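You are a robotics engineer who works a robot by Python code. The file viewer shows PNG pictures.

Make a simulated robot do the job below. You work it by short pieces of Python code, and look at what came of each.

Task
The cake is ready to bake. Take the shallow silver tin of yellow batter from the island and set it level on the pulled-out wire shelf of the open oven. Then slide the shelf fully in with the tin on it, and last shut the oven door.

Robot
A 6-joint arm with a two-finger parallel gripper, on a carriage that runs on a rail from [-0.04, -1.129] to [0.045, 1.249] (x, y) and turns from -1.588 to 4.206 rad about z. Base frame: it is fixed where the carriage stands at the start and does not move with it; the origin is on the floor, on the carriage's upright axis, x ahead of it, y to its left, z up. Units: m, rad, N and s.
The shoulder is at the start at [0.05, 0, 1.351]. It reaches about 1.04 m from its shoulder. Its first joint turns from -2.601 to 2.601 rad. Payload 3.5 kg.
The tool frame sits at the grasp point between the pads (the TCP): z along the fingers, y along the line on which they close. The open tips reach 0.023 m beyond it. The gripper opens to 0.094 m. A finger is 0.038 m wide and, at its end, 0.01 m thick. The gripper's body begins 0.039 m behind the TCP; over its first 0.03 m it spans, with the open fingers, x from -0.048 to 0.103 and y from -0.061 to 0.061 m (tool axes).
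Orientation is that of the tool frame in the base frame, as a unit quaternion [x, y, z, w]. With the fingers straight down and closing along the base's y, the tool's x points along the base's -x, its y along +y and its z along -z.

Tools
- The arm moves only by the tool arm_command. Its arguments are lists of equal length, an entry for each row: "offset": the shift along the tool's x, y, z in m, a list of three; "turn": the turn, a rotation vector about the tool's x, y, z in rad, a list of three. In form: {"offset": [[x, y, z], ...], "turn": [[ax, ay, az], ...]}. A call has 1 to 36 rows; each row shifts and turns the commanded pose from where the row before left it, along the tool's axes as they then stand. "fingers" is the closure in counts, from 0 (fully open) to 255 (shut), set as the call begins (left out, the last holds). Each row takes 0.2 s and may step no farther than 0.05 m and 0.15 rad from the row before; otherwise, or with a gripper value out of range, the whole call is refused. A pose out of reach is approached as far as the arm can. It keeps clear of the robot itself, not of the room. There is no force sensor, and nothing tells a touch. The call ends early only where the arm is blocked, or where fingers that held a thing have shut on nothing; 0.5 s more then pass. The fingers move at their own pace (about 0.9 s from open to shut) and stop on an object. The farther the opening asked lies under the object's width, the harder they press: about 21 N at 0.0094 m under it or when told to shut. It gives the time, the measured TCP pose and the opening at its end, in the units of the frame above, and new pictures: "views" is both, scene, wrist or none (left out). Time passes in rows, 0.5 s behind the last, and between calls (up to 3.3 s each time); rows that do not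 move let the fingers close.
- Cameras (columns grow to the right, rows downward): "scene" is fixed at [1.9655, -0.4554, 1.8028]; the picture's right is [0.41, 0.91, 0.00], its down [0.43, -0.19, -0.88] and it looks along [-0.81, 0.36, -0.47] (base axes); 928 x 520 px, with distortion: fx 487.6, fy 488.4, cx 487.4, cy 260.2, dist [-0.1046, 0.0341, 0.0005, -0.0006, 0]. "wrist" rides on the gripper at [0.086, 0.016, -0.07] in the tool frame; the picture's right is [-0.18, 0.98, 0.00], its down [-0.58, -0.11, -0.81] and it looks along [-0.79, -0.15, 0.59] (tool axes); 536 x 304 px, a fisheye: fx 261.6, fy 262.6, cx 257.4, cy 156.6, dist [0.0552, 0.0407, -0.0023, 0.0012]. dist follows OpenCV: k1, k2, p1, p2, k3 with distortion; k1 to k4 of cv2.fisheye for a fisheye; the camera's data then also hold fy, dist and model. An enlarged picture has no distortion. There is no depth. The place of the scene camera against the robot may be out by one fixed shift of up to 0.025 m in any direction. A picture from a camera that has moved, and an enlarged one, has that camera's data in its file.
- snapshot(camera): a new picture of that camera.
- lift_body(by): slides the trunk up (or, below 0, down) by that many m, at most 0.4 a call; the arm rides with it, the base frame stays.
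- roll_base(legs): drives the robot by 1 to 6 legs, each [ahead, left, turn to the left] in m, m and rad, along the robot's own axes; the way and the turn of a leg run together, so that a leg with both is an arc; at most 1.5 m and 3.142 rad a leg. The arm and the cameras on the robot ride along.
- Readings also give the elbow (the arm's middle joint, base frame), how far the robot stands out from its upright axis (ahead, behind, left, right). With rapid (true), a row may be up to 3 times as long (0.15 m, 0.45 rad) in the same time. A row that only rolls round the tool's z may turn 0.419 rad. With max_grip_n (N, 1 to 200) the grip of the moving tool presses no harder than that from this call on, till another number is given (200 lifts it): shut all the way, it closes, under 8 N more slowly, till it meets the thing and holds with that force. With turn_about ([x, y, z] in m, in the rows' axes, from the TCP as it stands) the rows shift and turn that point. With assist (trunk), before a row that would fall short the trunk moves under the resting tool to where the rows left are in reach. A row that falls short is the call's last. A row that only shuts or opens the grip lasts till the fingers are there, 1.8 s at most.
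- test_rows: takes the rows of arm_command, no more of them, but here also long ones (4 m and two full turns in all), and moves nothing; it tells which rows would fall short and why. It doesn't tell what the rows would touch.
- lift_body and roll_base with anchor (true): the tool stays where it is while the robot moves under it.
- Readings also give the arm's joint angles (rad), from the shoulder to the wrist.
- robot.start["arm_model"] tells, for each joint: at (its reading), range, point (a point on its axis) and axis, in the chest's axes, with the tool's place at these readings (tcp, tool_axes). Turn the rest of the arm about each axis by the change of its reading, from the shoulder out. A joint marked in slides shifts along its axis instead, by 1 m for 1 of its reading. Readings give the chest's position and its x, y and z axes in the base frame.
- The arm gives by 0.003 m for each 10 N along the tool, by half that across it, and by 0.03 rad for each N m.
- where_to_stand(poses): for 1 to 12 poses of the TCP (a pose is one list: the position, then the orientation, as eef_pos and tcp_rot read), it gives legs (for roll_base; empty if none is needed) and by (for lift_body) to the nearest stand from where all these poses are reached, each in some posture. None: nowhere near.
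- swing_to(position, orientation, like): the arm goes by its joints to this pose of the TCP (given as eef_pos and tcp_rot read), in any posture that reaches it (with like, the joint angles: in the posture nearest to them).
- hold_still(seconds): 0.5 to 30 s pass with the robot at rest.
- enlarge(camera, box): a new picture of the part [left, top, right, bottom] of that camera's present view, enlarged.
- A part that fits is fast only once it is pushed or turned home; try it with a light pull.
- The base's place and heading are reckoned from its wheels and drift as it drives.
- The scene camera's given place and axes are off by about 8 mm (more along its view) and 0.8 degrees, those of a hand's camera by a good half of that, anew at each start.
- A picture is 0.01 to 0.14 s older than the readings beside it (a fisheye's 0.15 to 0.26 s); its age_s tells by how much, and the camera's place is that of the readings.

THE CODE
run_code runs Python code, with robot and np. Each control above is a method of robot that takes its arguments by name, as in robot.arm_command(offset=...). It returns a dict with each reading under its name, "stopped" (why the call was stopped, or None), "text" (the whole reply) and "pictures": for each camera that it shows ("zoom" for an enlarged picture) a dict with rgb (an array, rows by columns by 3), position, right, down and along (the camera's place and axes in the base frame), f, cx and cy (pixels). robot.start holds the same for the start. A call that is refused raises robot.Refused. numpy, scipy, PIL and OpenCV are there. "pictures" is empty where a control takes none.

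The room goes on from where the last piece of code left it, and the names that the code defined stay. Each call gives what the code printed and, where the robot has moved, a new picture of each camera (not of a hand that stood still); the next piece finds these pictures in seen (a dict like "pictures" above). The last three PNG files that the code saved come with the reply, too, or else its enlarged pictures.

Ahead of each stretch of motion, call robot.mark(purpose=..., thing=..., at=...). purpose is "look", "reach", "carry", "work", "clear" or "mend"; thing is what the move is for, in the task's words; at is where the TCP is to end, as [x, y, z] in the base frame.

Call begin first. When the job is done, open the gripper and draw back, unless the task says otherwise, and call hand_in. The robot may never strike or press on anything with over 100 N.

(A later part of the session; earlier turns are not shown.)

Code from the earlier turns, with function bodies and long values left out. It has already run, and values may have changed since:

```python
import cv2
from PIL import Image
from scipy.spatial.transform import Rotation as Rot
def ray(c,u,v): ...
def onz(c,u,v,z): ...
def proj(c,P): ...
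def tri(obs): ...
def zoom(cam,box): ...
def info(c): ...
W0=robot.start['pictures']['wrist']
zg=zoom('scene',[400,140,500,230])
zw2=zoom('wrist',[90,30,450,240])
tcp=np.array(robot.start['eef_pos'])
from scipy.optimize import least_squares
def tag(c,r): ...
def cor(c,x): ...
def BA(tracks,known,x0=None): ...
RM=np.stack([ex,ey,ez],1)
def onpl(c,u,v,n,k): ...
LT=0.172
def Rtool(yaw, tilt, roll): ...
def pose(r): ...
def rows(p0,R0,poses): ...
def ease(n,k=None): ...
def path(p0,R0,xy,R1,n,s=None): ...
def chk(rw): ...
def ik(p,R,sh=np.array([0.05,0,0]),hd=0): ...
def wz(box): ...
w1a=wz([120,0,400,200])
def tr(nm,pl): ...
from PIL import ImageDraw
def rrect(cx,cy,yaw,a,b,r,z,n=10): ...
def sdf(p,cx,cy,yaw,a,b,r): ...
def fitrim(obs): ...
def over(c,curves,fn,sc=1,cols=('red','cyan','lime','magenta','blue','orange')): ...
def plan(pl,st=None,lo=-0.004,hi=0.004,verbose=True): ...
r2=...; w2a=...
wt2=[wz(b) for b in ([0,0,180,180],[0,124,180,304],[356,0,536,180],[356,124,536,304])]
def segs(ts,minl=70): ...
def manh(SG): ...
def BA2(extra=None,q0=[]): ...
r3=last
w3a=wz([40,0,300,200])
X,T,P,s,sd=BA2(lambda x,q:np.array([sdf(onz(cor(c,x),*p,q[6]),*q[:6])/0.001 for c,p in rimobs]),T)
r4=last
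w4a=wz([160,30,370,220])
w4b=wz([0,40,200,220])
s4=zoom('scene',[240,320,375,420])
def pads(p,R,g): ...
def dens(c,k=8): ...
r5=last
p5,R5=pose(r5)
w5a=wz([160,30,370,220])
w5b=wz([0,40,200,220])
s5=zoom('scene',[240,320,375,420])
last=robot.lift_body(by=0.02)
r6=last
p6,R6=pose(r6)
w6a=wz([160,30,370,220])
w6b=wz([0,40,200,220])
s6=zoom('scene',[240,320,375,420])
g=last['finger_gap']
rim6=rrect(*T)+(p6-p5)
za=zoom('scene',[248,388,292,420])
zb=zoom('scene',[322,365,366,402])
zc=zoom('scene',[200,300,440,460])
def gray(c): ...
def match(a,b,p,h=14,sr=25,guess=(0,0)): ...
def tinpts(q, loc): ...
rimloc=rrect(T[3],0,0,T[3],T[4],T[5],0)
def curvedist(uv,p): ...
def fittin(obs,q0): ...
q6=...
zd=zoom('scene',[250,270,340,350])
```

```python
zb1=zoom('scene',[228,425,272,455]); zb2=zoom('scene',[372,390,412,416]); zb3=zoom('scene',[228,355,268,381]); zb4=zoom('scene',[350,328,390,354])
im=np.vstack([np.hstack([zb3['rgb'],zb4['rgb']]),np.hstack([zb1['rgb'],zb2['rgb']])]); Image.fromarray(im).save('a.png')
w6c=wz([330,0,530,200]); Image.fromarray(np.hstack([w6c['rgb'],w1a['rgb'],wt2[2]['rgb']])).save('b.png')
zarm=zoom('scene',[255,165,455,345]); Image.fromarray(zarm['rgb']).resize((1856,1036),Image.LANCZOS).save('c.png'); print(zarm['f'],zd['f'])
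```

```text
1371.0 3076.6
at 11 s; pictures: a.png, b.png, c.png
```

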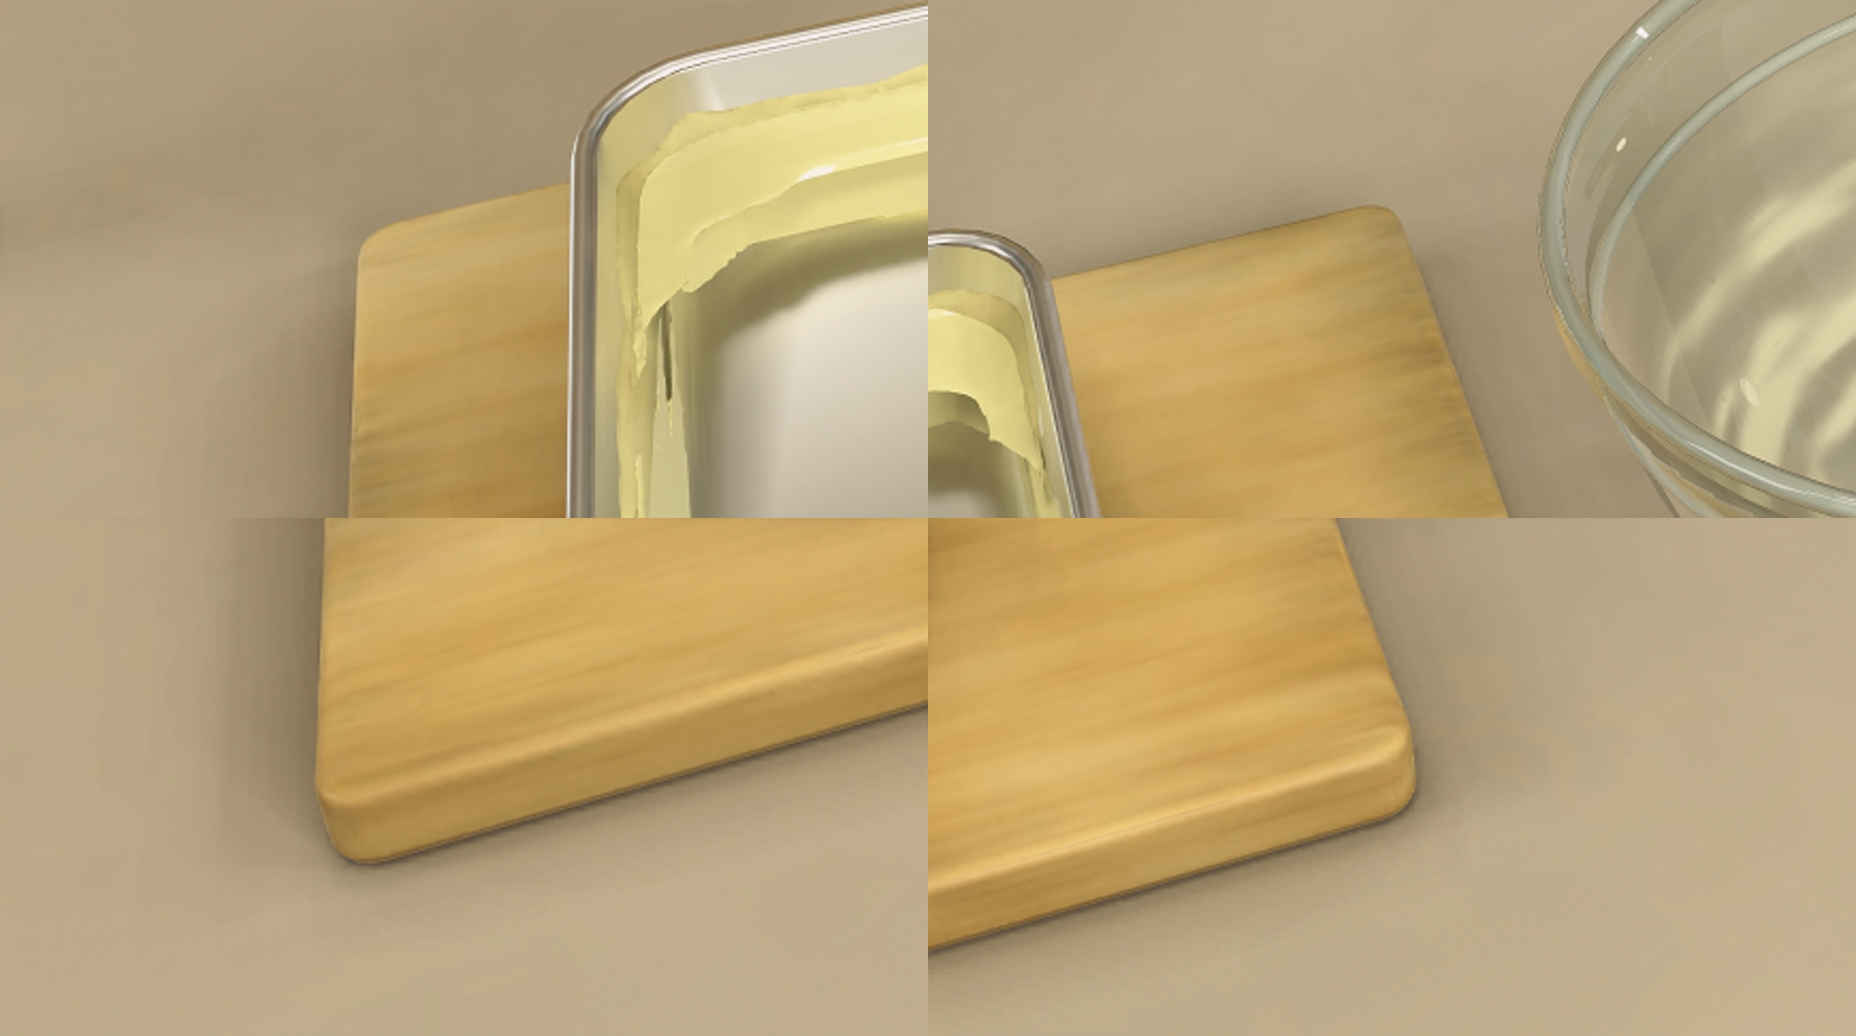

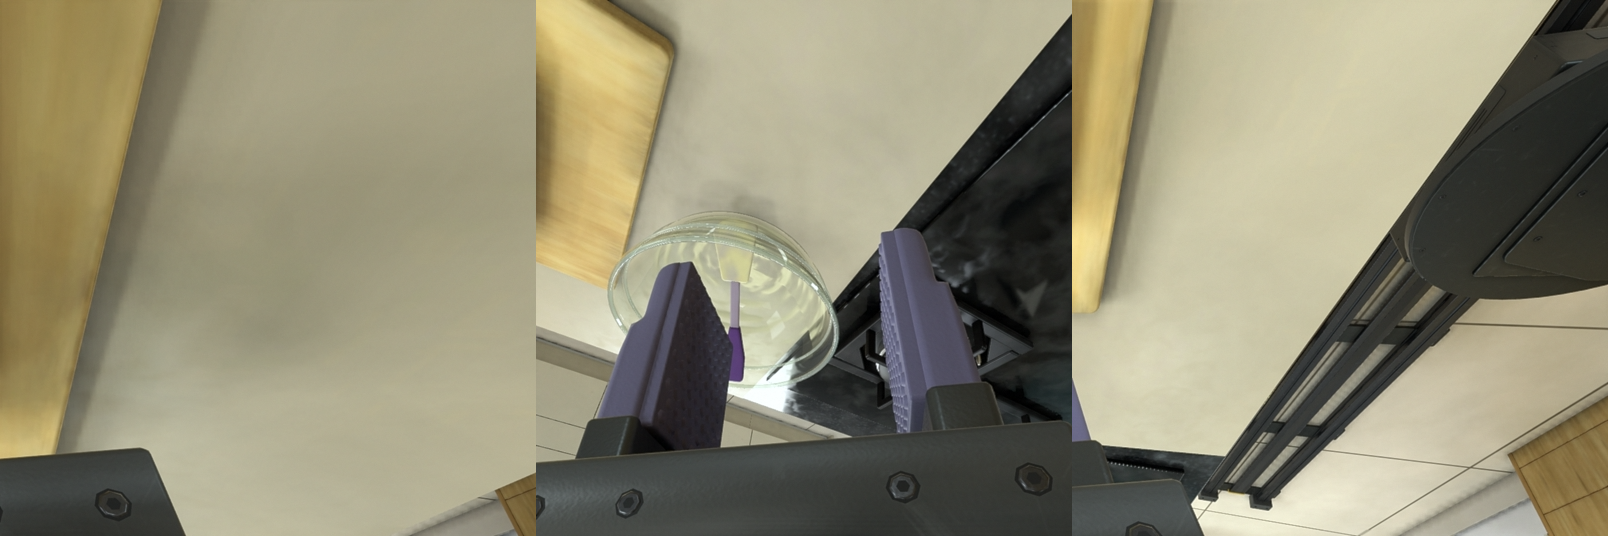

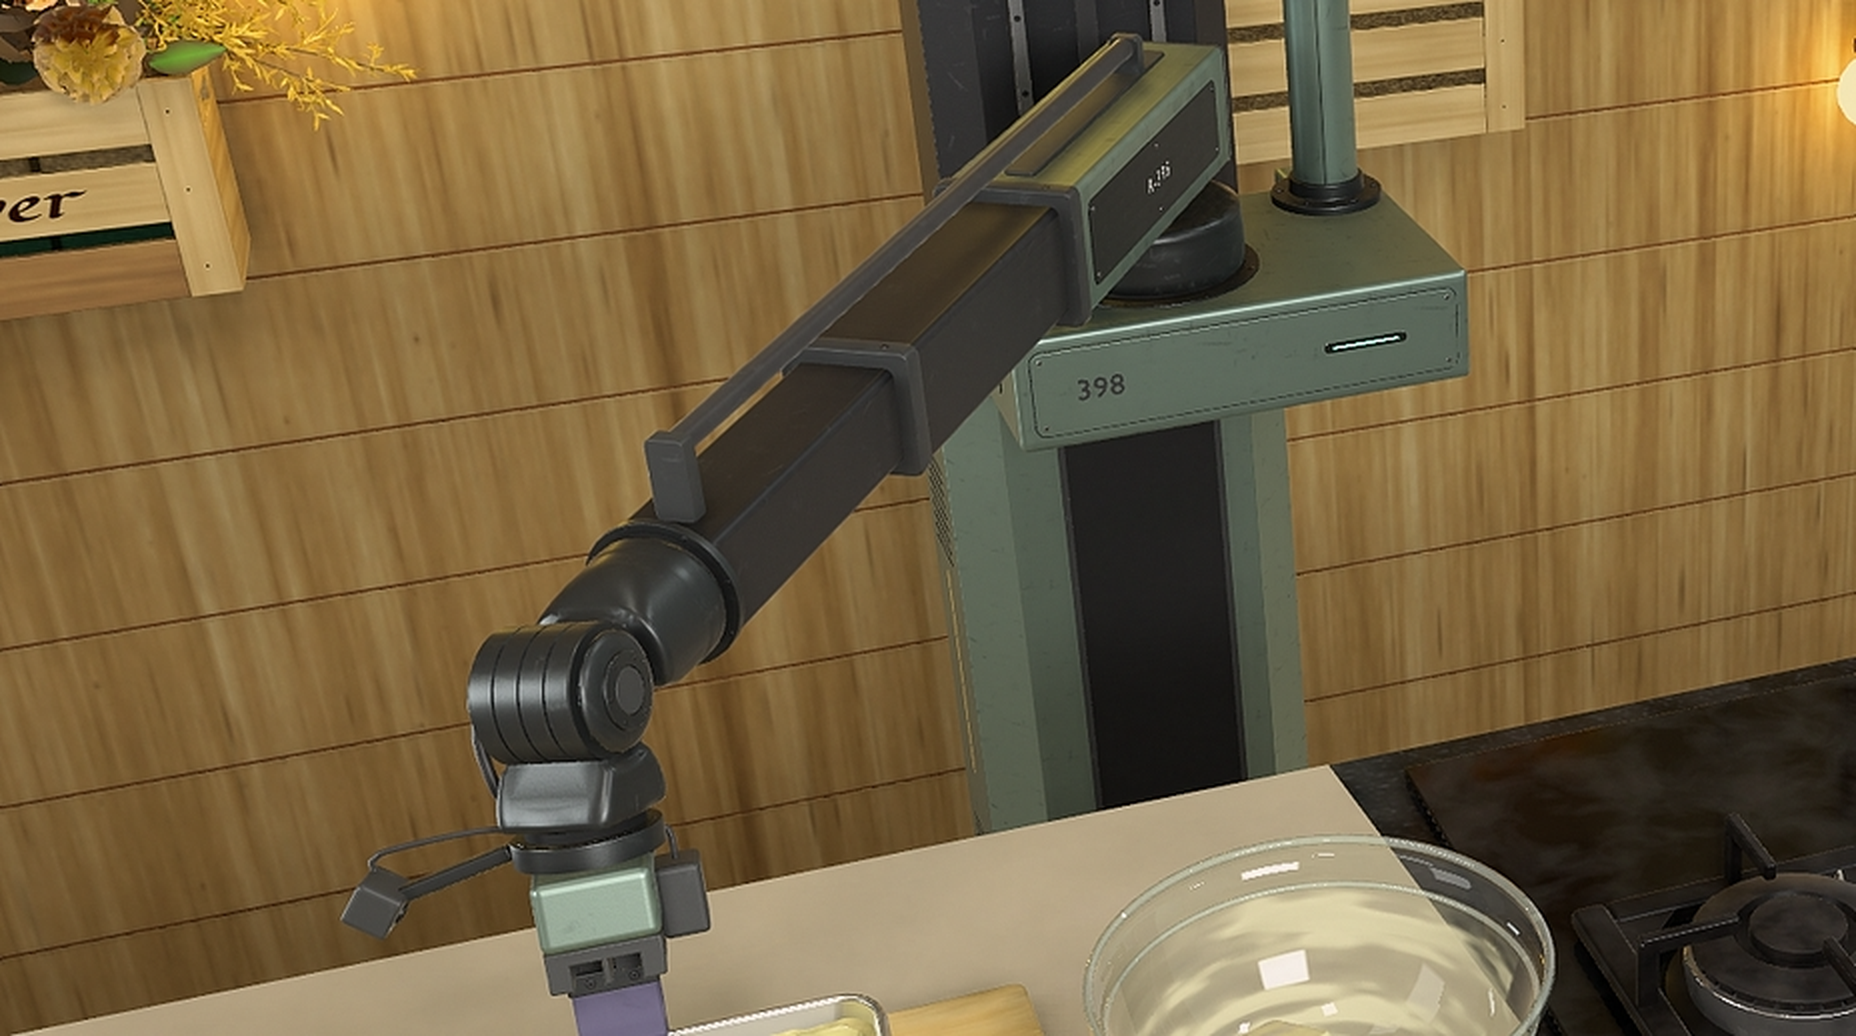

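```python
def show(nm,obs,zs_):
    for z in zs_: print(nm,z,[tuple(np.round(onz(cor(c,X),*p,z)@RM,4)[:2].tolist()) for c,p in obs])
show('near',[(zb3,(500,199)),(zb4,(272,243)),(w6c,(160,5)),(w6c,(58,450)),(wt2[2],(80,3)),(wt2[2],(28,300))],(0.893,0.896))
show('far top',[(w2a,(140,0)),(w2a,(278,315)),(zb1,(600,216)),(zb2,(200,302))],(0.893,0.896))
show('far bot',[(zb1,(600,279)),(zb2,(200,373))],(0.875,0.878,0.881))
show('island',[(wt2[2],(484,0)),(wt2[2],(145,462)),(zarm,(525,409)),(zarm,(665,382)),(zw2,(5,121)),(zw2,(146,97)),(w6c,(420,533)),(w6c,(533,481))],(0.874,0.878,0.882))
print('tin',q6[:3]@RM)
c=cor(zg,X)
print('body front',[onpl(c,*p,np.array([1.,0,0]),tcp[0]+0.026)-tcp for p in [(383,340),(538,315),(384,372),(540,348)]])
c=cor(W0,X)
print('body back',[onpl(c,*p,np.array([1.,0,0]),tcp[0]-0.026)-tcp for p in [(99,205),(411,180),(83,262),(431,252)]])
```

```text
near 0.893 [(0.7549, -0.5893), (0.7494, -0.2797), (0.7545, -0.4931), (0.7502, -0.3033), (0.7542, -0.4505), (0.7508, -0.2521)]
near 0.896 [(0.759, -0.5886), (0.7536, -0.28), (0.7549, -0.4938), (0.7506, -0.3083), (0.7544, -0.4511), (0.751, -0.2544)]
far top 0.893 [(1.0542, -0.4746), (1.05, -0.2403), (1.0549, -0.5676), (1.0474, -0.2861)]
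far top 0.896 [(1.0518, -0.475), (1.0477, -0.2426), (1.0581, -0.567), (1.0505, -0.2864)]
far bot 0.875 [(1.0504, -0.5712), (1.046, -0.2876)]
far bot 0.878 [(1.0535, -0.5706), (1.0491, -0.2879)]
far bot 0.881 [(1.0566, -0.57), (1.0522, -0.2882)]
island 0.874 [(0.5703, -0.4203), (0.5724, 0.0077), (0.5627, -0.1897), (0.5666, -0.0143), (0.5772, -0.1876), (0.5772, -0.0197), (0.5557, -0.2438), (0.5596, -0.3085)]
island 0.878 [(0.5724, -0.4214), (0.5745, 0.0021), (0.569, -0.1905), (0.5728, -0.0158), (0.5758, -0.1845), (0.5758, -0.0183), (0.5614, -0.2512), (0.5652, -0.3142)]
island 0.882 [(0.5745, -0.4225), (0.5766, -0.0035), (0.5752, -0.1913), (0.579, -0.0174), (0.5744, -0.1813), (0.5744, -0.017), (0.567, -0.2586), (0.5707, -0.32)]
tin [ 0.8094 -0.4377  0.9553]
body front [array([ 0.026 , -0.048 ,  0.0595]), array([0.026 , 0.0474, 0.0608]), array([ 0.026 , -0.0482,  0.0401]), array([0.026 , 0.0483, 0.0403])]
body back [array([-0.026 , -0.0493,  0.0394]), array([-0.026 ,  0.0456,  0.0396]), array([-0.026 , -0.0492,  0.0586]), array([-0.026 ,  0.0452,  0.0591])]
at 11 s; pictures: none, as the robot has not moved
```

```python
ut=np.array([np.cos(-0.056),np.sin(-0.056),0])
p0,R0=pose(last); tgt=p0-0.112*ut
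rw=plan(path(p0,R0,tgt,R0,11))
if rw:
    robot.mark(purpose='mend',thing='silver tin of batter',at=[float(tgt[0]),float(tgt[1]),0.941])
    last=robot.arm_command(**rw,views='none'); print(last['text']); r7=last
    if not last['stopped'] and 'out of reach' not in last['text']:
        last=robot.lift_body(by=-0.02); print(last['text']); r8=last
    s8=zoom('scene',[225,300,405,450]); w8a=wz([160,30,370,220]); w8b=wz([0,40,200,220])
```

```text
dz ok: [0.  0.5 1.  1.5 2. ]
max step 0.0133 0.0 11
time_s: 14.0
eef_pos: [0.6811, -0.4568, 0.9606]
tcp_rot: [-0.679, 0.718, -0.112, 0.105]
finger_gap: 0.0067
joint angles: [0.665, 0.0, 0.178, 0.157, 0.178, -1.319, -2.203]
elbow: [0.5473, -0.3936, 1.1247]
joints allow a turn about the tool's z of: [5.061, -0.698]
trunk travel left (down, up): [-0.649, 0.321]
robot x, y, heading: [-0.0018, -0.002, 0.002]
stands out: [0.716, 0.287, 1.464, 1.343]
chest position: [0.0001, 0.0, 1.1252]
chest axes: [[1.0, -0.0001, -0.0004], [0.0001, 1.0, 0.0002], [0.0004, -0.0002, 1.0]]
time_s: 15.1
eef_pos: [0.6804, -0.4573, 0.941]
tcp_rot: [-0.679, 0.717, -0.113, 0.106]
finger_gap: 0.0045
joint angles: [0.667, 0.0, 0.178, 0.157, 0.18, -1.318, -2.204]
elbow: [0.5521, -0.3916, 1.1042]
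trunk travel left (down, up): [-0.629, 0.341]
robot x, y, heading: [-0.0018, -0.002, 0.002]
stands out: [0.716, 0.287, 1.464, 1.343]
chest position: [-0.0001, 0.0007, 1.1053]
chest axes: [[1.0, 0.0, 0.0], [0.0, 1.0, 0.0], [0.0, 0.0, 1.0]]
at 16 s; pictures: scene, wrist, 184_zoom.png, 185_zoom.png, 186_zoom.png
```

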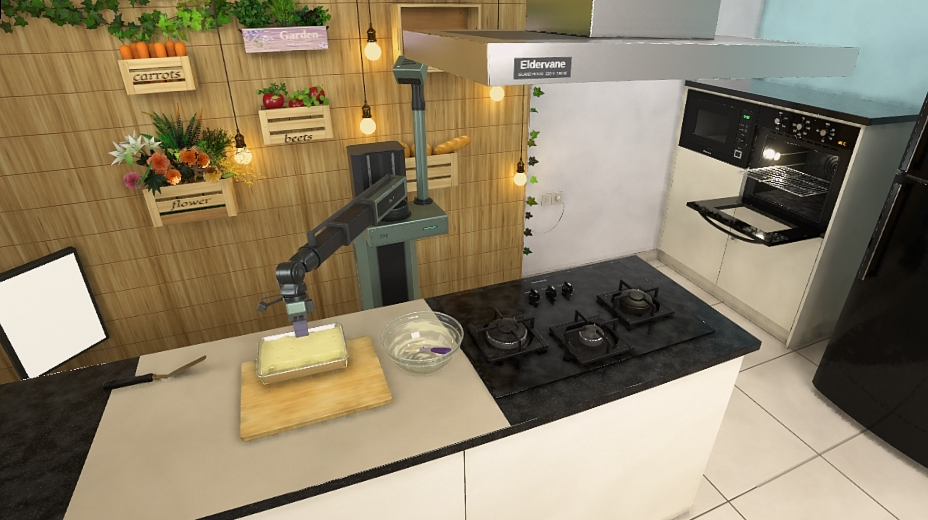

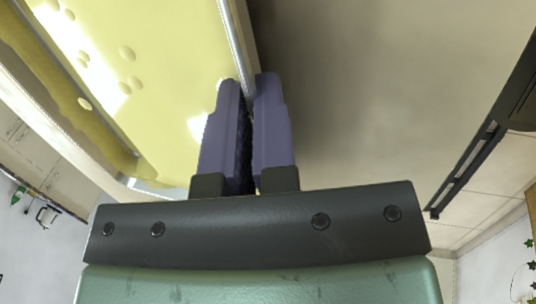

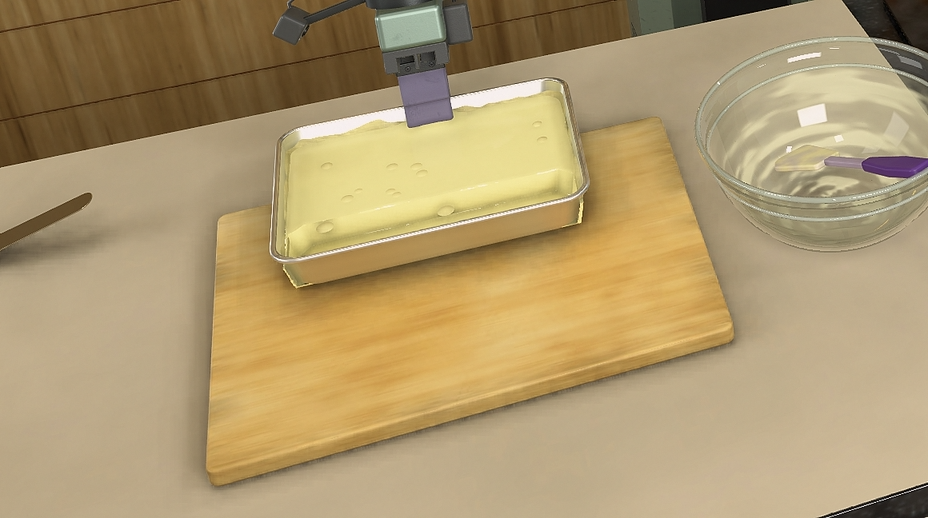

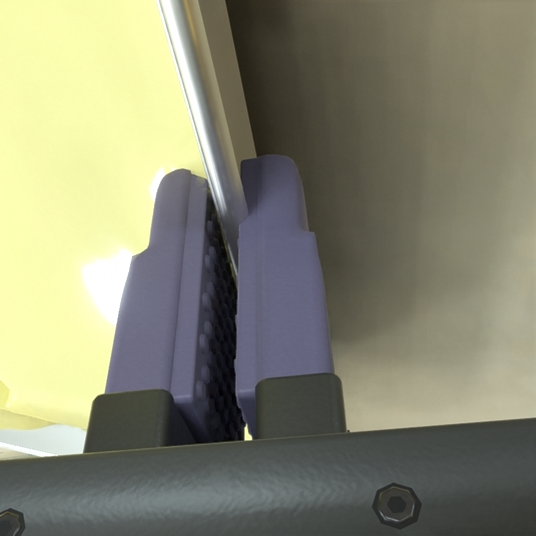

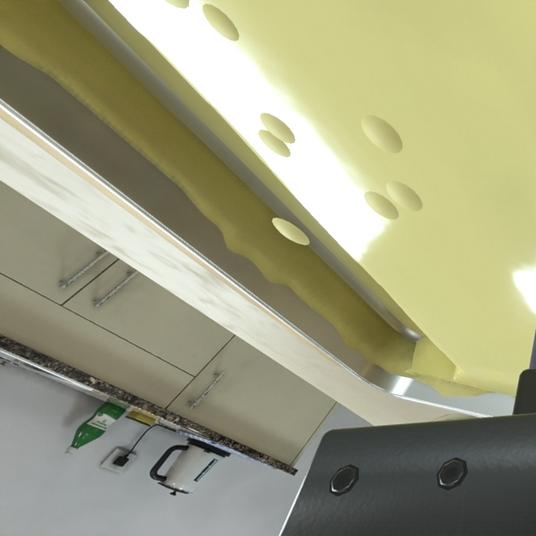

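```python
zb1n=zoom('scene',[228,425,272,455]); zb2n=zoom('scene',[372,390,412,416]); zb3n=zoom('scene',[228,355,268,381]); zb4n=zoom('scene',[350,328,390,354])
im=np.vstack([np.hstack([zb3n['rgb'],zb4n['rgb']]),np.hstack([zb1n['rgb'],zb2n['rgb']])]); Image.fromarray(im).save('a.png')
for a,b,p in [(zb1,zb1n,(350,320)),(zb2,zb2n,(470,260)),(zb3,zb3n,(375,240)),(zb4,zb4n,(455,220))]:
    m=match(a,b,p,h=45,sr=70); print(m,(onz(cor(b,X),p[0]+m[0],p[1]+m[1],0.893)-onz(cor(a,X),*p,0.893))@RM)
s8b=zoom('scene',[240,305,370,395]); Image.fromarray(s8b['rgb']).save('b.png')
q8=fittin([(s8,p) for p in [(340,120),(500,88),(576,130),(585,180),(500,215),(330,253),(274,235),(279,160)]]+[(w8b,p) for p in [(100,178),(300,330),(450,409)]]+[(w8a,(178,5)),(w8a,(216,150))],np.array([0.683,-0.458,0.935,-0.056,0.0,0]))
print(q8[:3]@RM)
```

```text
[  1.6773 -61.0473   0.9812] [-0.0135 -0.0002  0.    ]
[-14.8945 -40.2339   0.9927] [-0.011  -0.0003  0.    ]
[ 12.1908 -43.6583   0.9856] [-0.0135  0.0018  0.    ]
[  1.3597 -31.0994   0.7737] [-0.0111  0.0023 -0.    ]
[ 0.6807 -0.4594  0.9329] [-3.5198 -1.2296  0.5041] [ 0.7  0.1 -0.3 -1.6  2.   1.3 -0.7 -0.5  1.6 -1.5  1.3 -0.4  0.9]
[ 0.6966 -0.4347  0.9329]
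at 16 s; pictures: a.png, b.png
```

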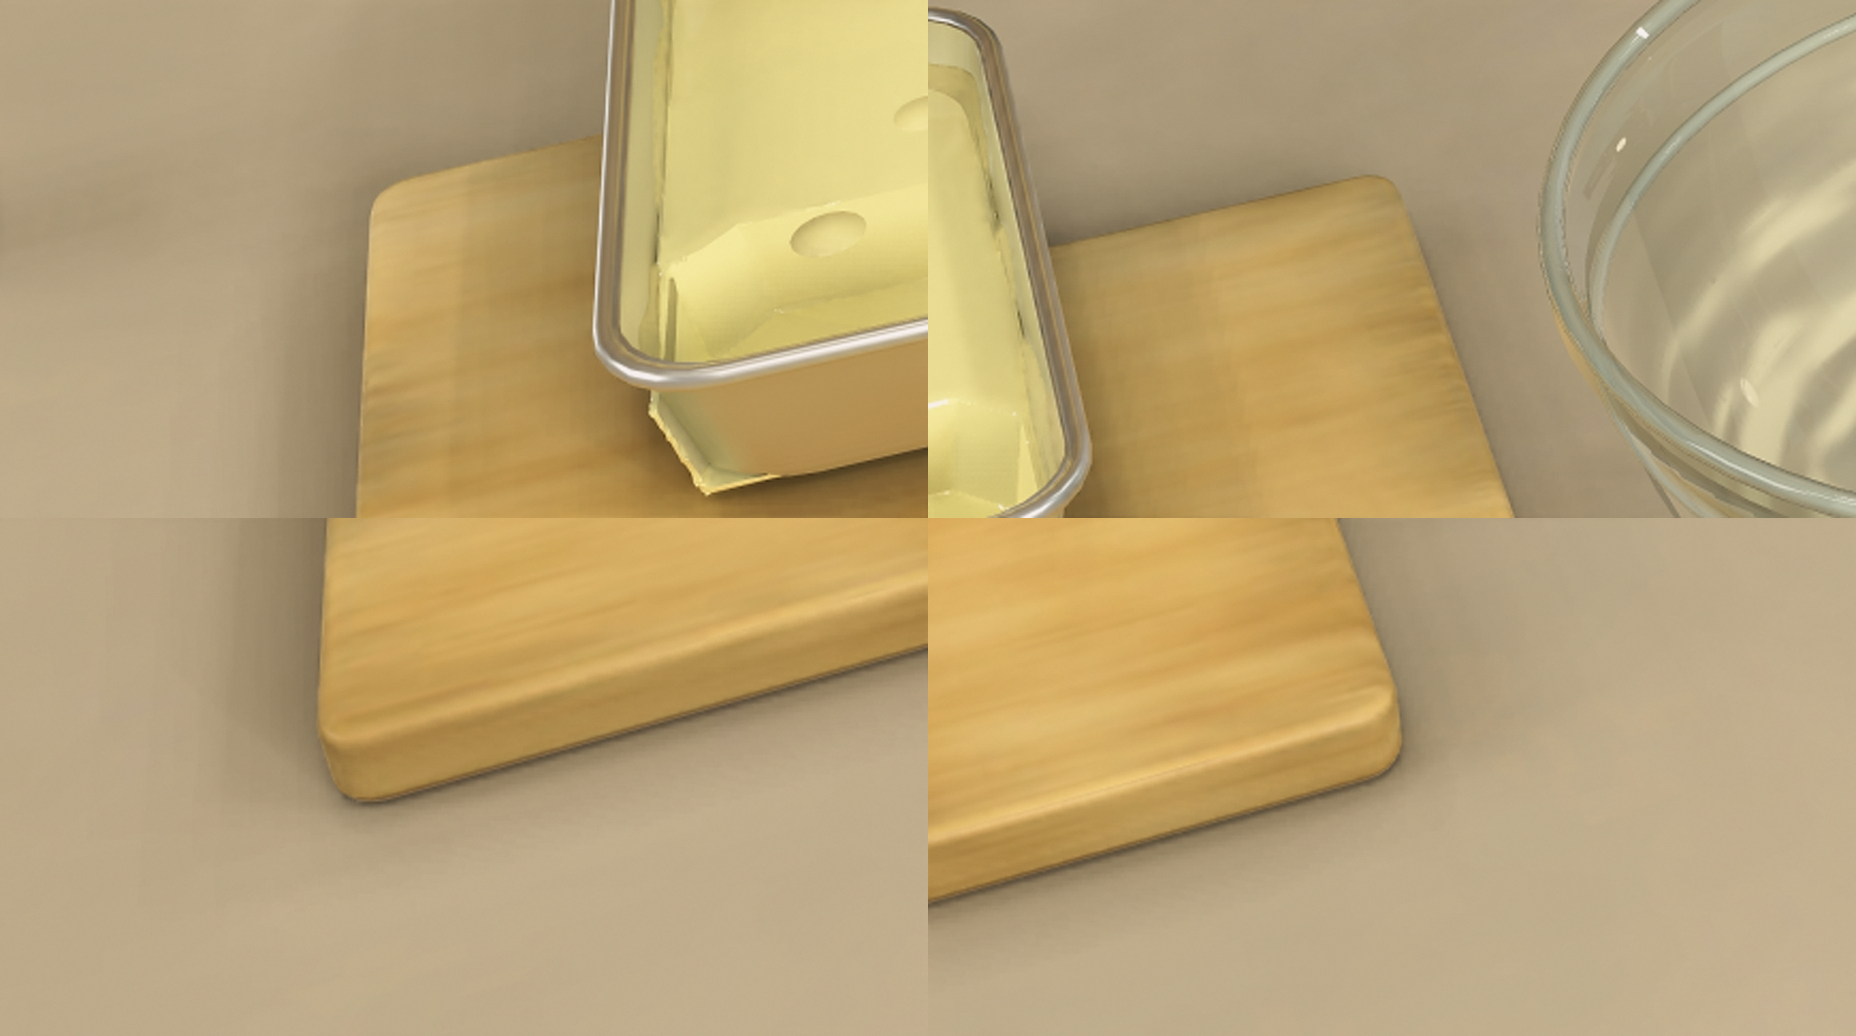

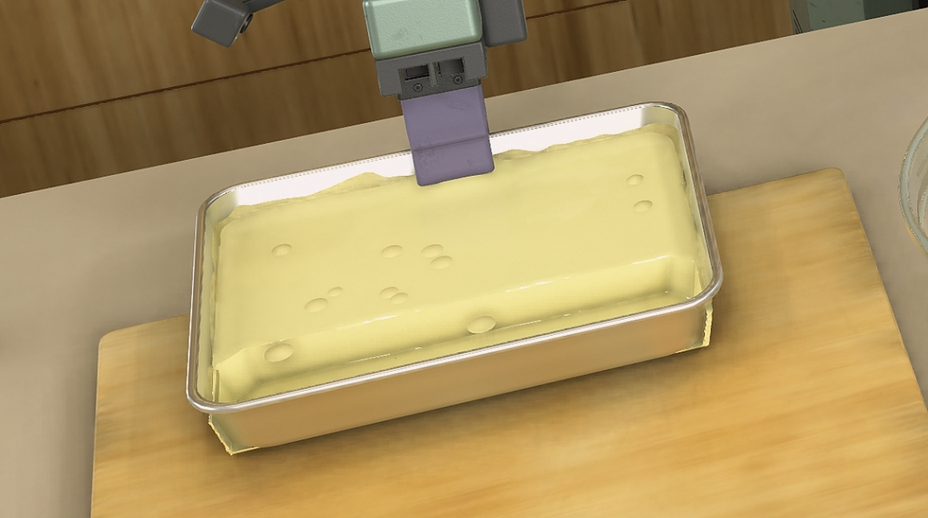

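```python
yawT=-0.060; ut=np.array([np.cos(yawT),np.sin(yawT),0]); vt=np.array([-ut[1],ut[0],0])
def sm(t): t=np.clip(t,0,1); return t*t*(3-2*t)
def trap(t,a=0.2):
    t=np.clip(t,0,1); v=1/(1-a)
    return np.where(t<a,v*t*t/(2*a),np.where(t>1-a,1-v*(1-t)**2/(2*a),v*(t-a/2)))
def swing(p0,R0,n=32):
    wz0=(p0-LT*R0.apply([0,0,1]))[2]; th0=np.arccos(-R0.apply([0,0,1])[2]); dR=(Rtool(yawT,th0,-np.pi/2).inv()*R0).as_rotvec()
    end=q8[:3]-0.048*ut; out=[]
    for i in range(1,n+1):
        a=float(trap(i/20,0.15)); b=float(trap((i-6)/(n-6),0.08)); c=float(trap(i/16,0.25))
        R=Rtool(yawT,th0+(np.radians(85)-th0)*a,-np.pi/2+np.pi*b)*Rot.from_rotvec(dR*(1-a))
        p=p0+(end-p0)*c; p[2]=wz0+LT*R.apply([0,0,1])[2]; out.append((p,R))
    return out
pl=swing(*pose(last))
for i,(p,R) in enumerate(pl):
    if i<12 or i%4==3:
        tips=[p+R.apply([0,s_*0.033,0.023])-q8[:3] for s_ in (-1,1)]; cam=p+R.apply([0.105,0.016,-0.07])
        print(i,[np.round([t@ut,t[2]],3) for t in tips],np.round(cam,3),np.round(ik(p,R),2))
rw=plan(pl)
```

```text
0 [array([ 0.038, -0.003]), array([-0.025, -0.024])] [ 0.637 -0.56   1.003] [ 0.67  0.73  0.19 -1.31 -2.21  1.1 ]
1 [array([0.037, 0.001]), array([-0.025, -0.022])] [ 0.633 -0.56   1.004] [ 0.67  0.73  0.21 -1.28 -2.22  1.1 ]
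2 [array([0.035, 0.007]), array([-0.026, -0.02 ])] [ 0.627 -0.56   1.005] [ 0.68  0.72  0.25 -1.24 -2.24  1.1 ]
3 [array([0.032, 0.014]), array([-0.027, -0.016])] [ 0.62  -0.559  1.007] [ 0.69  0.71  0.3  -1.19 -2.27  1.1 ]
4 [array([0.028, 0.023]), array([-0.028, -0.012])] [ 0.612 -0.559  1.01 ] [ 0.71  0.7   0.36 -1.14 -2.3   1.1 ]
5 [array([0.024, 0.032]), array([-0.03 , -0.006])] [ 0.605 -0.559  1.013] [ 0.72  0.68  0.41 -1.09 -2.34  1.1 ]
6 [array([0.02 , 0.042]), array([-0.031,  0.   ])] [ 0.595 -0.558  1.014] [ 0.73  0.67  0.48 -1.05 -2.34  1.1 ]
7 [array([0.015, 0.053]), array([-0.032,  0.008])] [ 0.582 -0.555  1.011] [ 0.74  0.66  0.54 -1.01 -2.29  1.1 ]
8 [array([0.01 , 0.064]), array([-0.033,  0.016])] [ 0.567 -0.549  1.005] [ 0.76  0.65  0.61 -0.97 -2.21  1.1 ]
9 [array([0.005, 0.074]), array([-0.033,  0.026])] [ 0.555 -0.543  0.999] [ 0.77  0.65  0.68 -0.94 -2.13  1.1 ]
10 [array([-0.001,  0.085]), array([-0.033,  0.037])] [ 0.545 -0.534  0.993] [ 0.78  0.64  0.76 -0.9  -2.05  1.1 ]
11 [array([-0.007,  0.095]), array([-0.034,  0.05 ])] [ 0.537 -0.525  0.987] [ 0.79  0.63  0.84 -0.88 -1.97  1.1 ]
15 [array([-0.023,  0.134]), array([-0.029,  0.109])] [ 0.537 -0.476  0.979] [ 0.82  0.61  1.2  -0.79 -1.7   1.1 ]
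19 [array([-0.025,  0.15 ]), array([-0.025,  0.159])] [ 0.556 -0.422  0.994] [ 0.83  0.61  1.45 -0.77 -1.35  1.1 ]
23 [array([-0.027,  0.135]), array([-0.023,  0.175])] [ 0.561 -0.375  1.023] [ 0.83  0.61  1.45 -0.77 -0.82  1.1 ]
27 [array([-0.028,  0.124]), array([-0.022,  0.185])] [ 0.567 -0.349  1.071] [ 0.83  0.61  1.45 -0.77 -0.3   1.1 ]
31 [array([-0.028,  0.122]), array([-0.022,  0.188])] [ 0.571 -0.348  1.112] [ 0.83  0.61  1.45 -0.77  0.09  1.1 ]
dz ok: [-3.5 -3.  -1.5 -1.  -0.5  0.   0.5  1.   1.5  2.5]
max step 0.0116 0.149 32
at 16 s; pictures: scene, wrist
```

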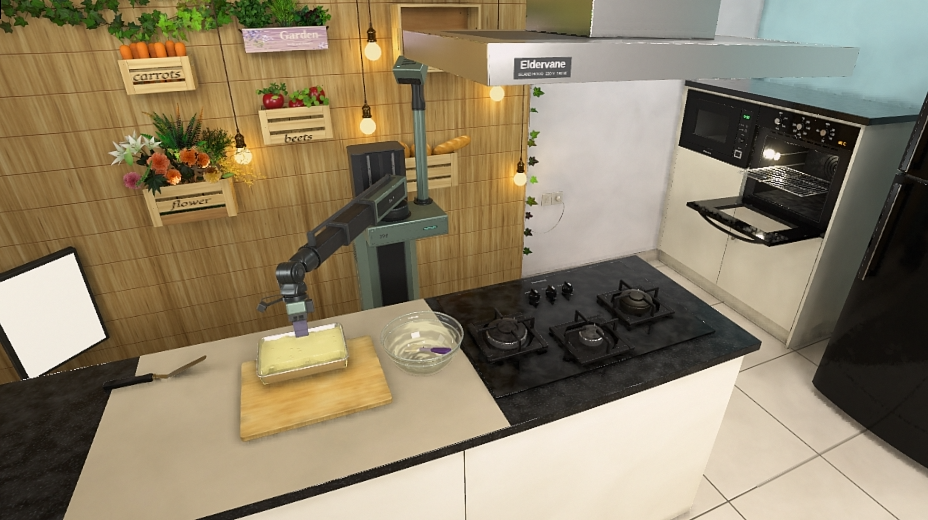

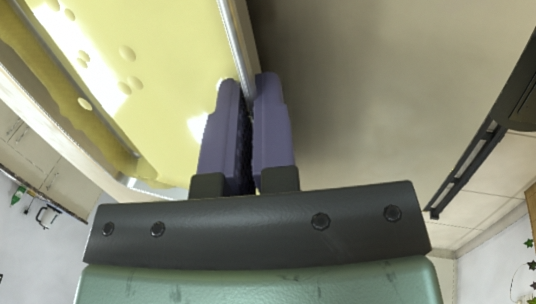

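```python
e=q8[:3]+0.018*ut
robot.mark(purpose='reach',thing='silver tin of batter',at=[float(e[0]),float(e[1]),0.927])
last=robot.arm_command(offset=[[0,0,0]],turn=[[0,0,0]],fingers=76,views='none'); print(last['text']); r9=last
if last['finger_gap']>0.055:
    pl=swing(*pose(last)); rw=plan(pl)
    if rw:
        last=robot.arm_command(**rw); print(last['text']); r10=last; print(pl[-1][0],pl[-1][1].as_quat())
s10=zoom('scene',[240,305,370,395])
w10=wz([0,40,260,304])
```

```text
time_s: 16.7
eef_pos: [0.6801, -0.4573, 0.9402]
tcp_rot: [-0.678, 0.719, -0.112, 0.103]
finger_gap: 0.0658
joint angles: [0.665, 0.0, 0.178, 0.157, 0.176, -1.318, -2.203]
elbow: [0.55, -0.3913, 1.1035]
joints allow a turn about the tool's z of: [5.061, -0.698]
trunk travel left (down, up): [-0.629, 0.341]
robot x, y, heading: [-0.0018, -0.002, 0.002]
stands out: [0.73, 0.287, 1.464, 1.343]
chest position: [-0.0003, -0.0004, 1.1047]
chest axes: [[1.0, 0.0, 0.0], [0.0, 1.0, 0.0], [0.0, 0.0, 1.0]]
dz ok: [-3.5 -3.  -1.5 -1.  -0.5  0.   0.5  1.   1.5  2.   2.5]
max step 0.0116 0.149 32
time_s: 23.8
eef_pos: [0.6338, -0.4568, 1.0895]
tcp_rot: [0.535, 0.505, 0.466, 0.491]
finger_gap: 0.0658
joint angles: [0.827, 0.0, 0.113, 0.094, 1.452, -0.777, 0.089]
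elbow: [0.3929, -0.3767, 1.106]
joints allow a turn about the tool's z of: [2.793, -2.967]
trunk travel left (down, up): [-0.629, 0.341]
robot x, y, heading: [-0.0018, -0.002, 0.002]
stands out: [0.66, 0.287, 1.464, 1.343]
chest position: [-0.0, 0.0012, 1.1033]
chest axes: [[1.0, 0.0, 0.0], [0.0, 1.0, 0.0], [0.0, 0.0, 1.0]]
[ 0.6327 -0.4565  1.0892] [0.5367 0.5055 0.4632 0.4918]
at 24 s; pictures: scene, wrist, 230_zoom.png, 231_zoom.png
```

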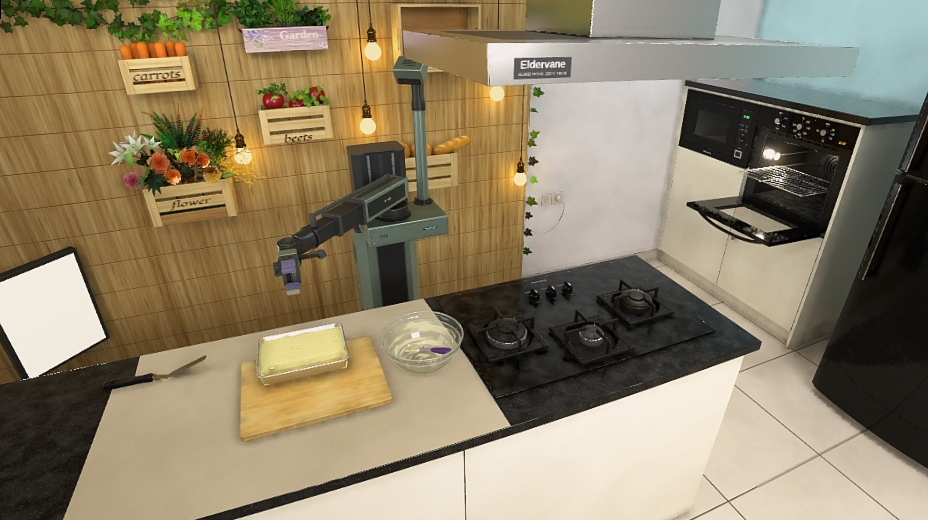

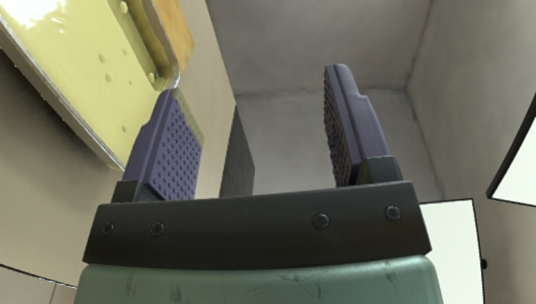

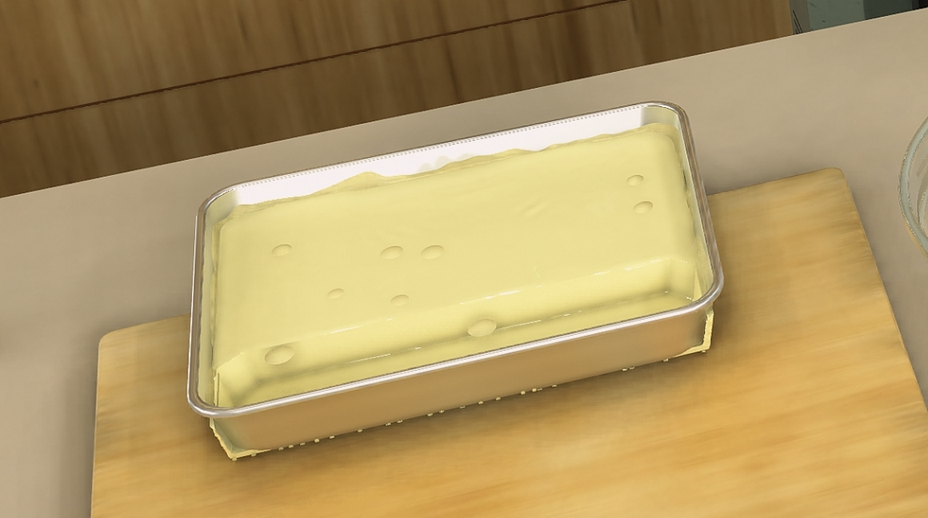

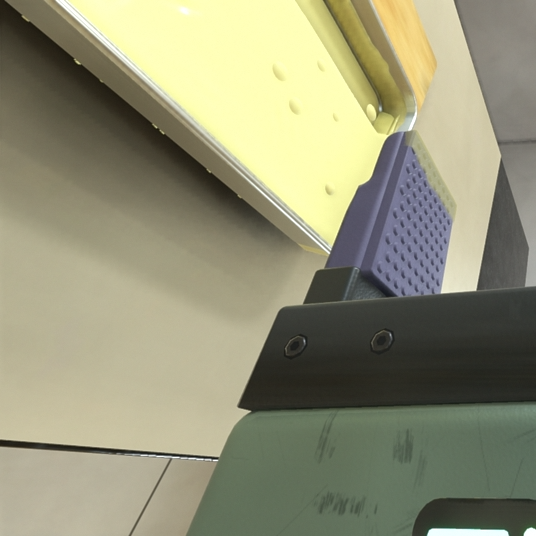

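```python
w10b=wz([190,40,300,200])
robot.mark(purpose='reach',thing='silver tin of batter',at=[float(e[0]),float(e[1]),0.927])
last=robot.lift_body(by=-0.156); print(last['text']); r11=last
w11=wz([60,0,300,220]); w11b=wz([120,40,260,180])
s11=zoom('scene',[240,295,370,395])
```

```text
time_s: 26.1
eef_pos: [0.6326, -0.4563, 0.9337]
tcp_rot: [0.535, 0.506, 0.466, 0.491]
finger_gap: 0.0658
joint angles: [0.827, 0.0, 0.113, 0.094, 1.452, -0.775, 0.087]
elbow: [0.394, -0.3741, 0.9489]
trunk travel left (down, up): [-0.473, 0.497]
robot x, y, heading: [-0.0018, -0.002, 0.002]
stands out: [0.66, 0.287, 1.464, 1.343]
chest position: [-0.0, -0.0012, 0.9485]
chest axes: [[1.0, 0.0, 0.0], [0.0, 1.0, 0.0], [0.0, 0.0, 1.0]]
at 26 s; pictures: scene, wrist, 235_zoom.png, 236_zoom.png, 237_zoom.png
```

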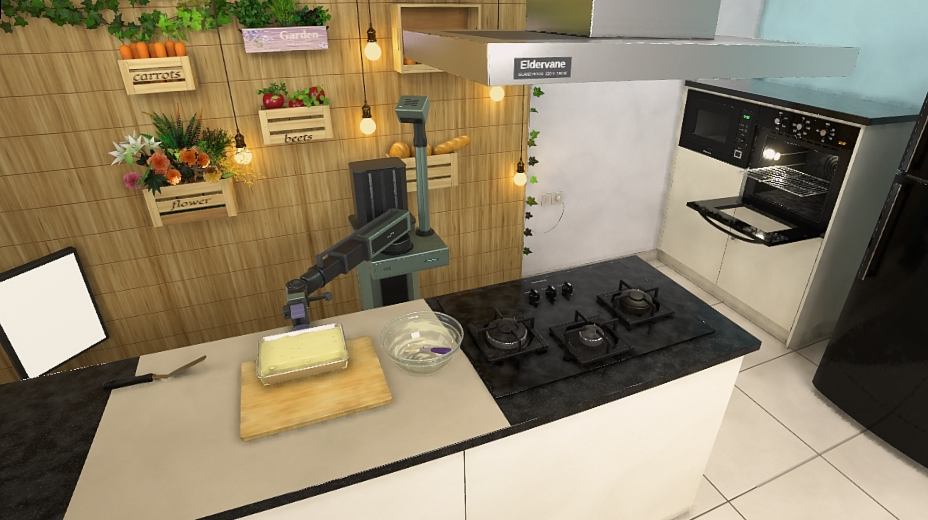

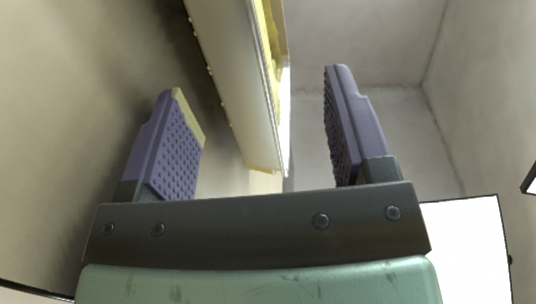

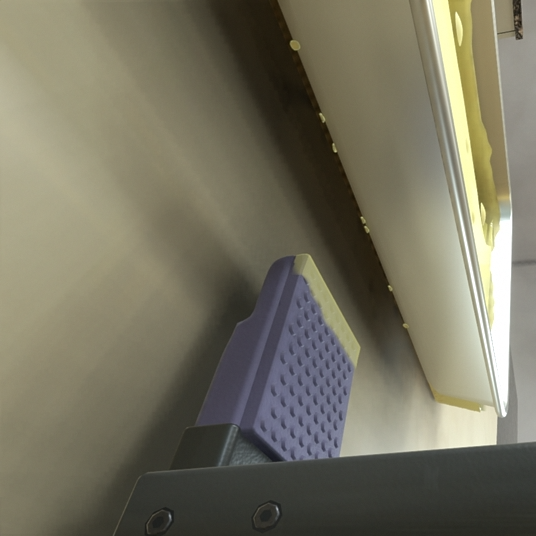

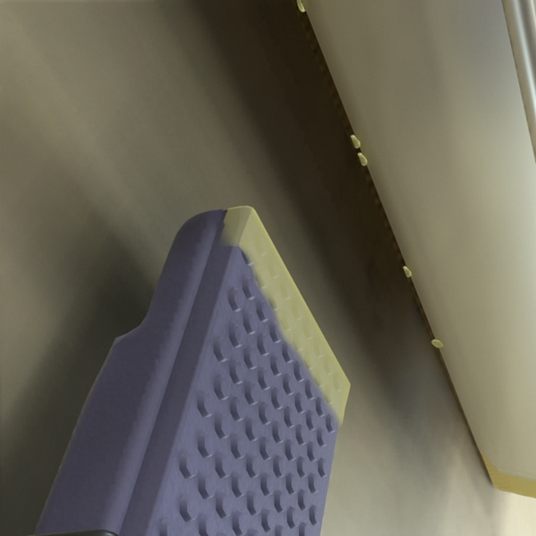

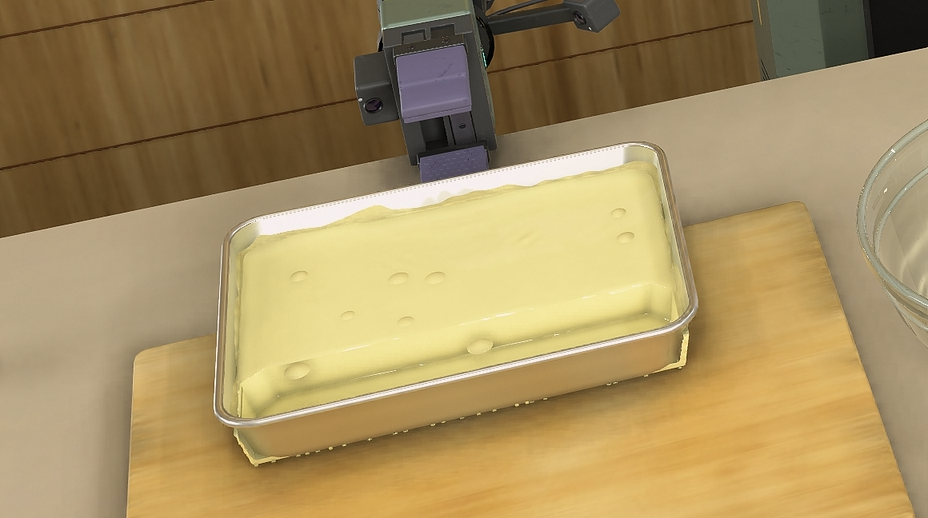

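```python
for a,b in zip([(24,17),(78,61),(101,82),(155,127),(162,132),(208,171),(240,198)],[(295,46),(322,118),(334,148),(362,221),(367,229),(389,288),(405,326)]):
    p,e_=tri([(cor(w10,X),*a),(cor(w11,X),*b)]); print(p@RM,e_)
q11=fittin([(s11,p) for p in [(320,201),(560,157),(680,230),(690,318),(560,360),(330,409),(219,380),(224,270)]]+[(w11,p) for p in [(421,5),(458,200),(488,350)]]+[(w10,p) for p in [(65,5),(200,130),(310,235)]],q8); print(q11[:3]@RM)
p11,R11=pose(r11)
c=dict(w11); c['rgb']=(255*np.clip(w11['rgb']/160.,0,1)**0.6).astype(np.uint8)
def bline(z): return np.array([[0.741-0.013*(y+0.435),y,z] for y in (-0.3,-0.62)])@RM.T
over(c,pads(p11,R11,0.0658)+[tinpts(q11,rimloc)],'a.png',2)
im=Image.open('a.png'); d=ImageDraw.Draw(im)
for z in (0.874,0.878,0.882,0.896):
    for pt in (proj(cor(w11,X),dens(bline(z),10))+0.5)*2: d.ellipse([pt[0]-1.5,pt[1]-1.5,pt[0]+1.5,pt[1]+1.5],fill='magenta')
im.save('a.png')
```

```text
[ 0.7094 -0.3816  0.8997] [0.0023, 0.0023]
[ 0.709  -0.399   0.8994] [0.0021, 0.0021]
[ 0.7079 -0.4075  0.8998] [0.0016, 0.0016]
[ 0.7063 -0.4313  0.9001] [0.0018, 0.0018]
[ 0.706  -0.4343  0.9008] [0.0018, 0.0018]
[ 0.7045 -0.4602  0.9008] [0.0017, 0.0017]
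[ 0.7032 -0.4812  0.9015] [0.0013, 0.0013]
[ 0.6823 -0.4576  0.9346] [-4.8653  1.1442 -0.1473] [ 2.4  2.7  1.6 -1.  -0.8  0.8 -2.2  2.9  1.9  1.5 -0.3 -2.7 -1.6  1.7]
[ 0.6982 -0.4329  0.9346]
at 26 s; pictures: a.png
```

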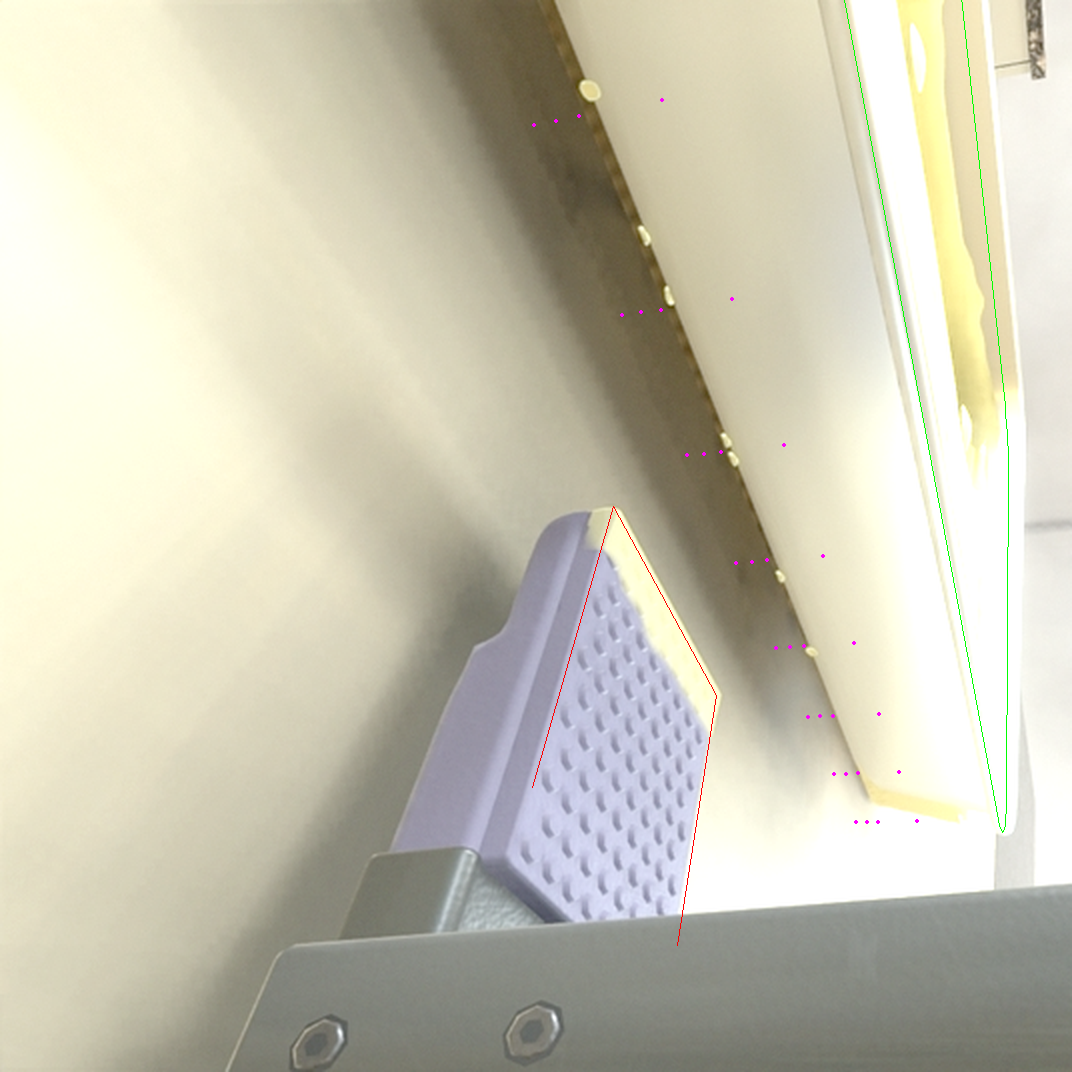

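```python
tgt=p11+0.067*ut
robot.mark(purpose='reach',thing='silver tin of batter',at=[float(tgt[0]),float(tgt[1]),0.9285])
last=robot.lift_body(by=-0.0052); print(last['text']); r12=last
w12=wz([60,0,300,220]); print('shift of tin in wrist view',match(w11,w12,(364,225)),w11['f'])
if abs(last['eef_pos'][2]-0.9285)<0.0018:
    p0,R0=pose(last); rw=plan(path(p0,R0,p0+0.067*ut,R0,9))
    if rw:
        last=robot.arm_command(**rw); print(last['text']); r13=last
w13=wz([60,0,400,240])
s13=zoom('scene',[240,295,370,395]); print('tin moved px',match(s11,s13,(225,412),h=16),match(s11,s13,(688,318),h=16),'board',match(s11,s13,(140,352),h=16))
```

```text
time_s: 26.7
eef_pos: [0.6322, -0.4583, 0.9288]
tcp_rot: [0.535, 0.505, 0.466, 0.491]
finger_gap: 0.0658
joint angles: [0.827, 0.0, 0.113, 0.094, 1.454, -0.775, 0.086]
elbow: [0.3943, -0.3741, 0.9427]
trunk travel left (down, up): [-0.468, 0.502]
robot x, y, heading: [-0.0018, -0.002, 0.002]
stands out: [0.66, 0.287, 1.464, 1.343]
chest position: [-0.0004, -0.0005, 0.9424]
chest axes: [[1.0, 0.0, 0.0], [0.0, 1.0, 0.0], [0.0, 0.0, 1.0]]
shift of tin in wrist view [ 6.0951 -0.8832  0.9943] 459.3
dz ok: [-2.5 -2.  -1.5 -1.  -0.5  0.   0.5  1.   1.5  2.   2.5]
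max step 0.0104 0.0 9
time_s: 28.9
eef_pos: [0.7, -0.4609, 0.9269]
tcp_rot: [0.535, 0.506, 0.466, 0.491]
finger_gap: 0.0658
joint angles: [0.756, 0.0, 0.138, 0.12, 1.442, -0.705, 0.099]
elbow: [0.4581, -0.3797, 0.945]
joints allow a turn about the tool's z of: [2.793, -2.967]
trunk travel left (down, up): [-0.468, 0.502]
robot x, y, heading: [-0.0018, -0.002, 0.002]
stands out: [0.728, 0.287, 1.464, 1.343]
chest position: [-0.0004, -0.0005, 0.9428]
chest axes: [[1.0, 0.0, 0.0], [0.0, 1.0, 0.0], [0.0, 0.0, 1.0]]
tin moved px [-0.0151 -0.0008  0.9992] [-0.0041  0.0032  0.9995] board [0.0015 0.0159 0.9984]
at 29 s; pictures: scene, wrist, 240_zoom.png, 259_zoom.png, 260_zoom.png
```

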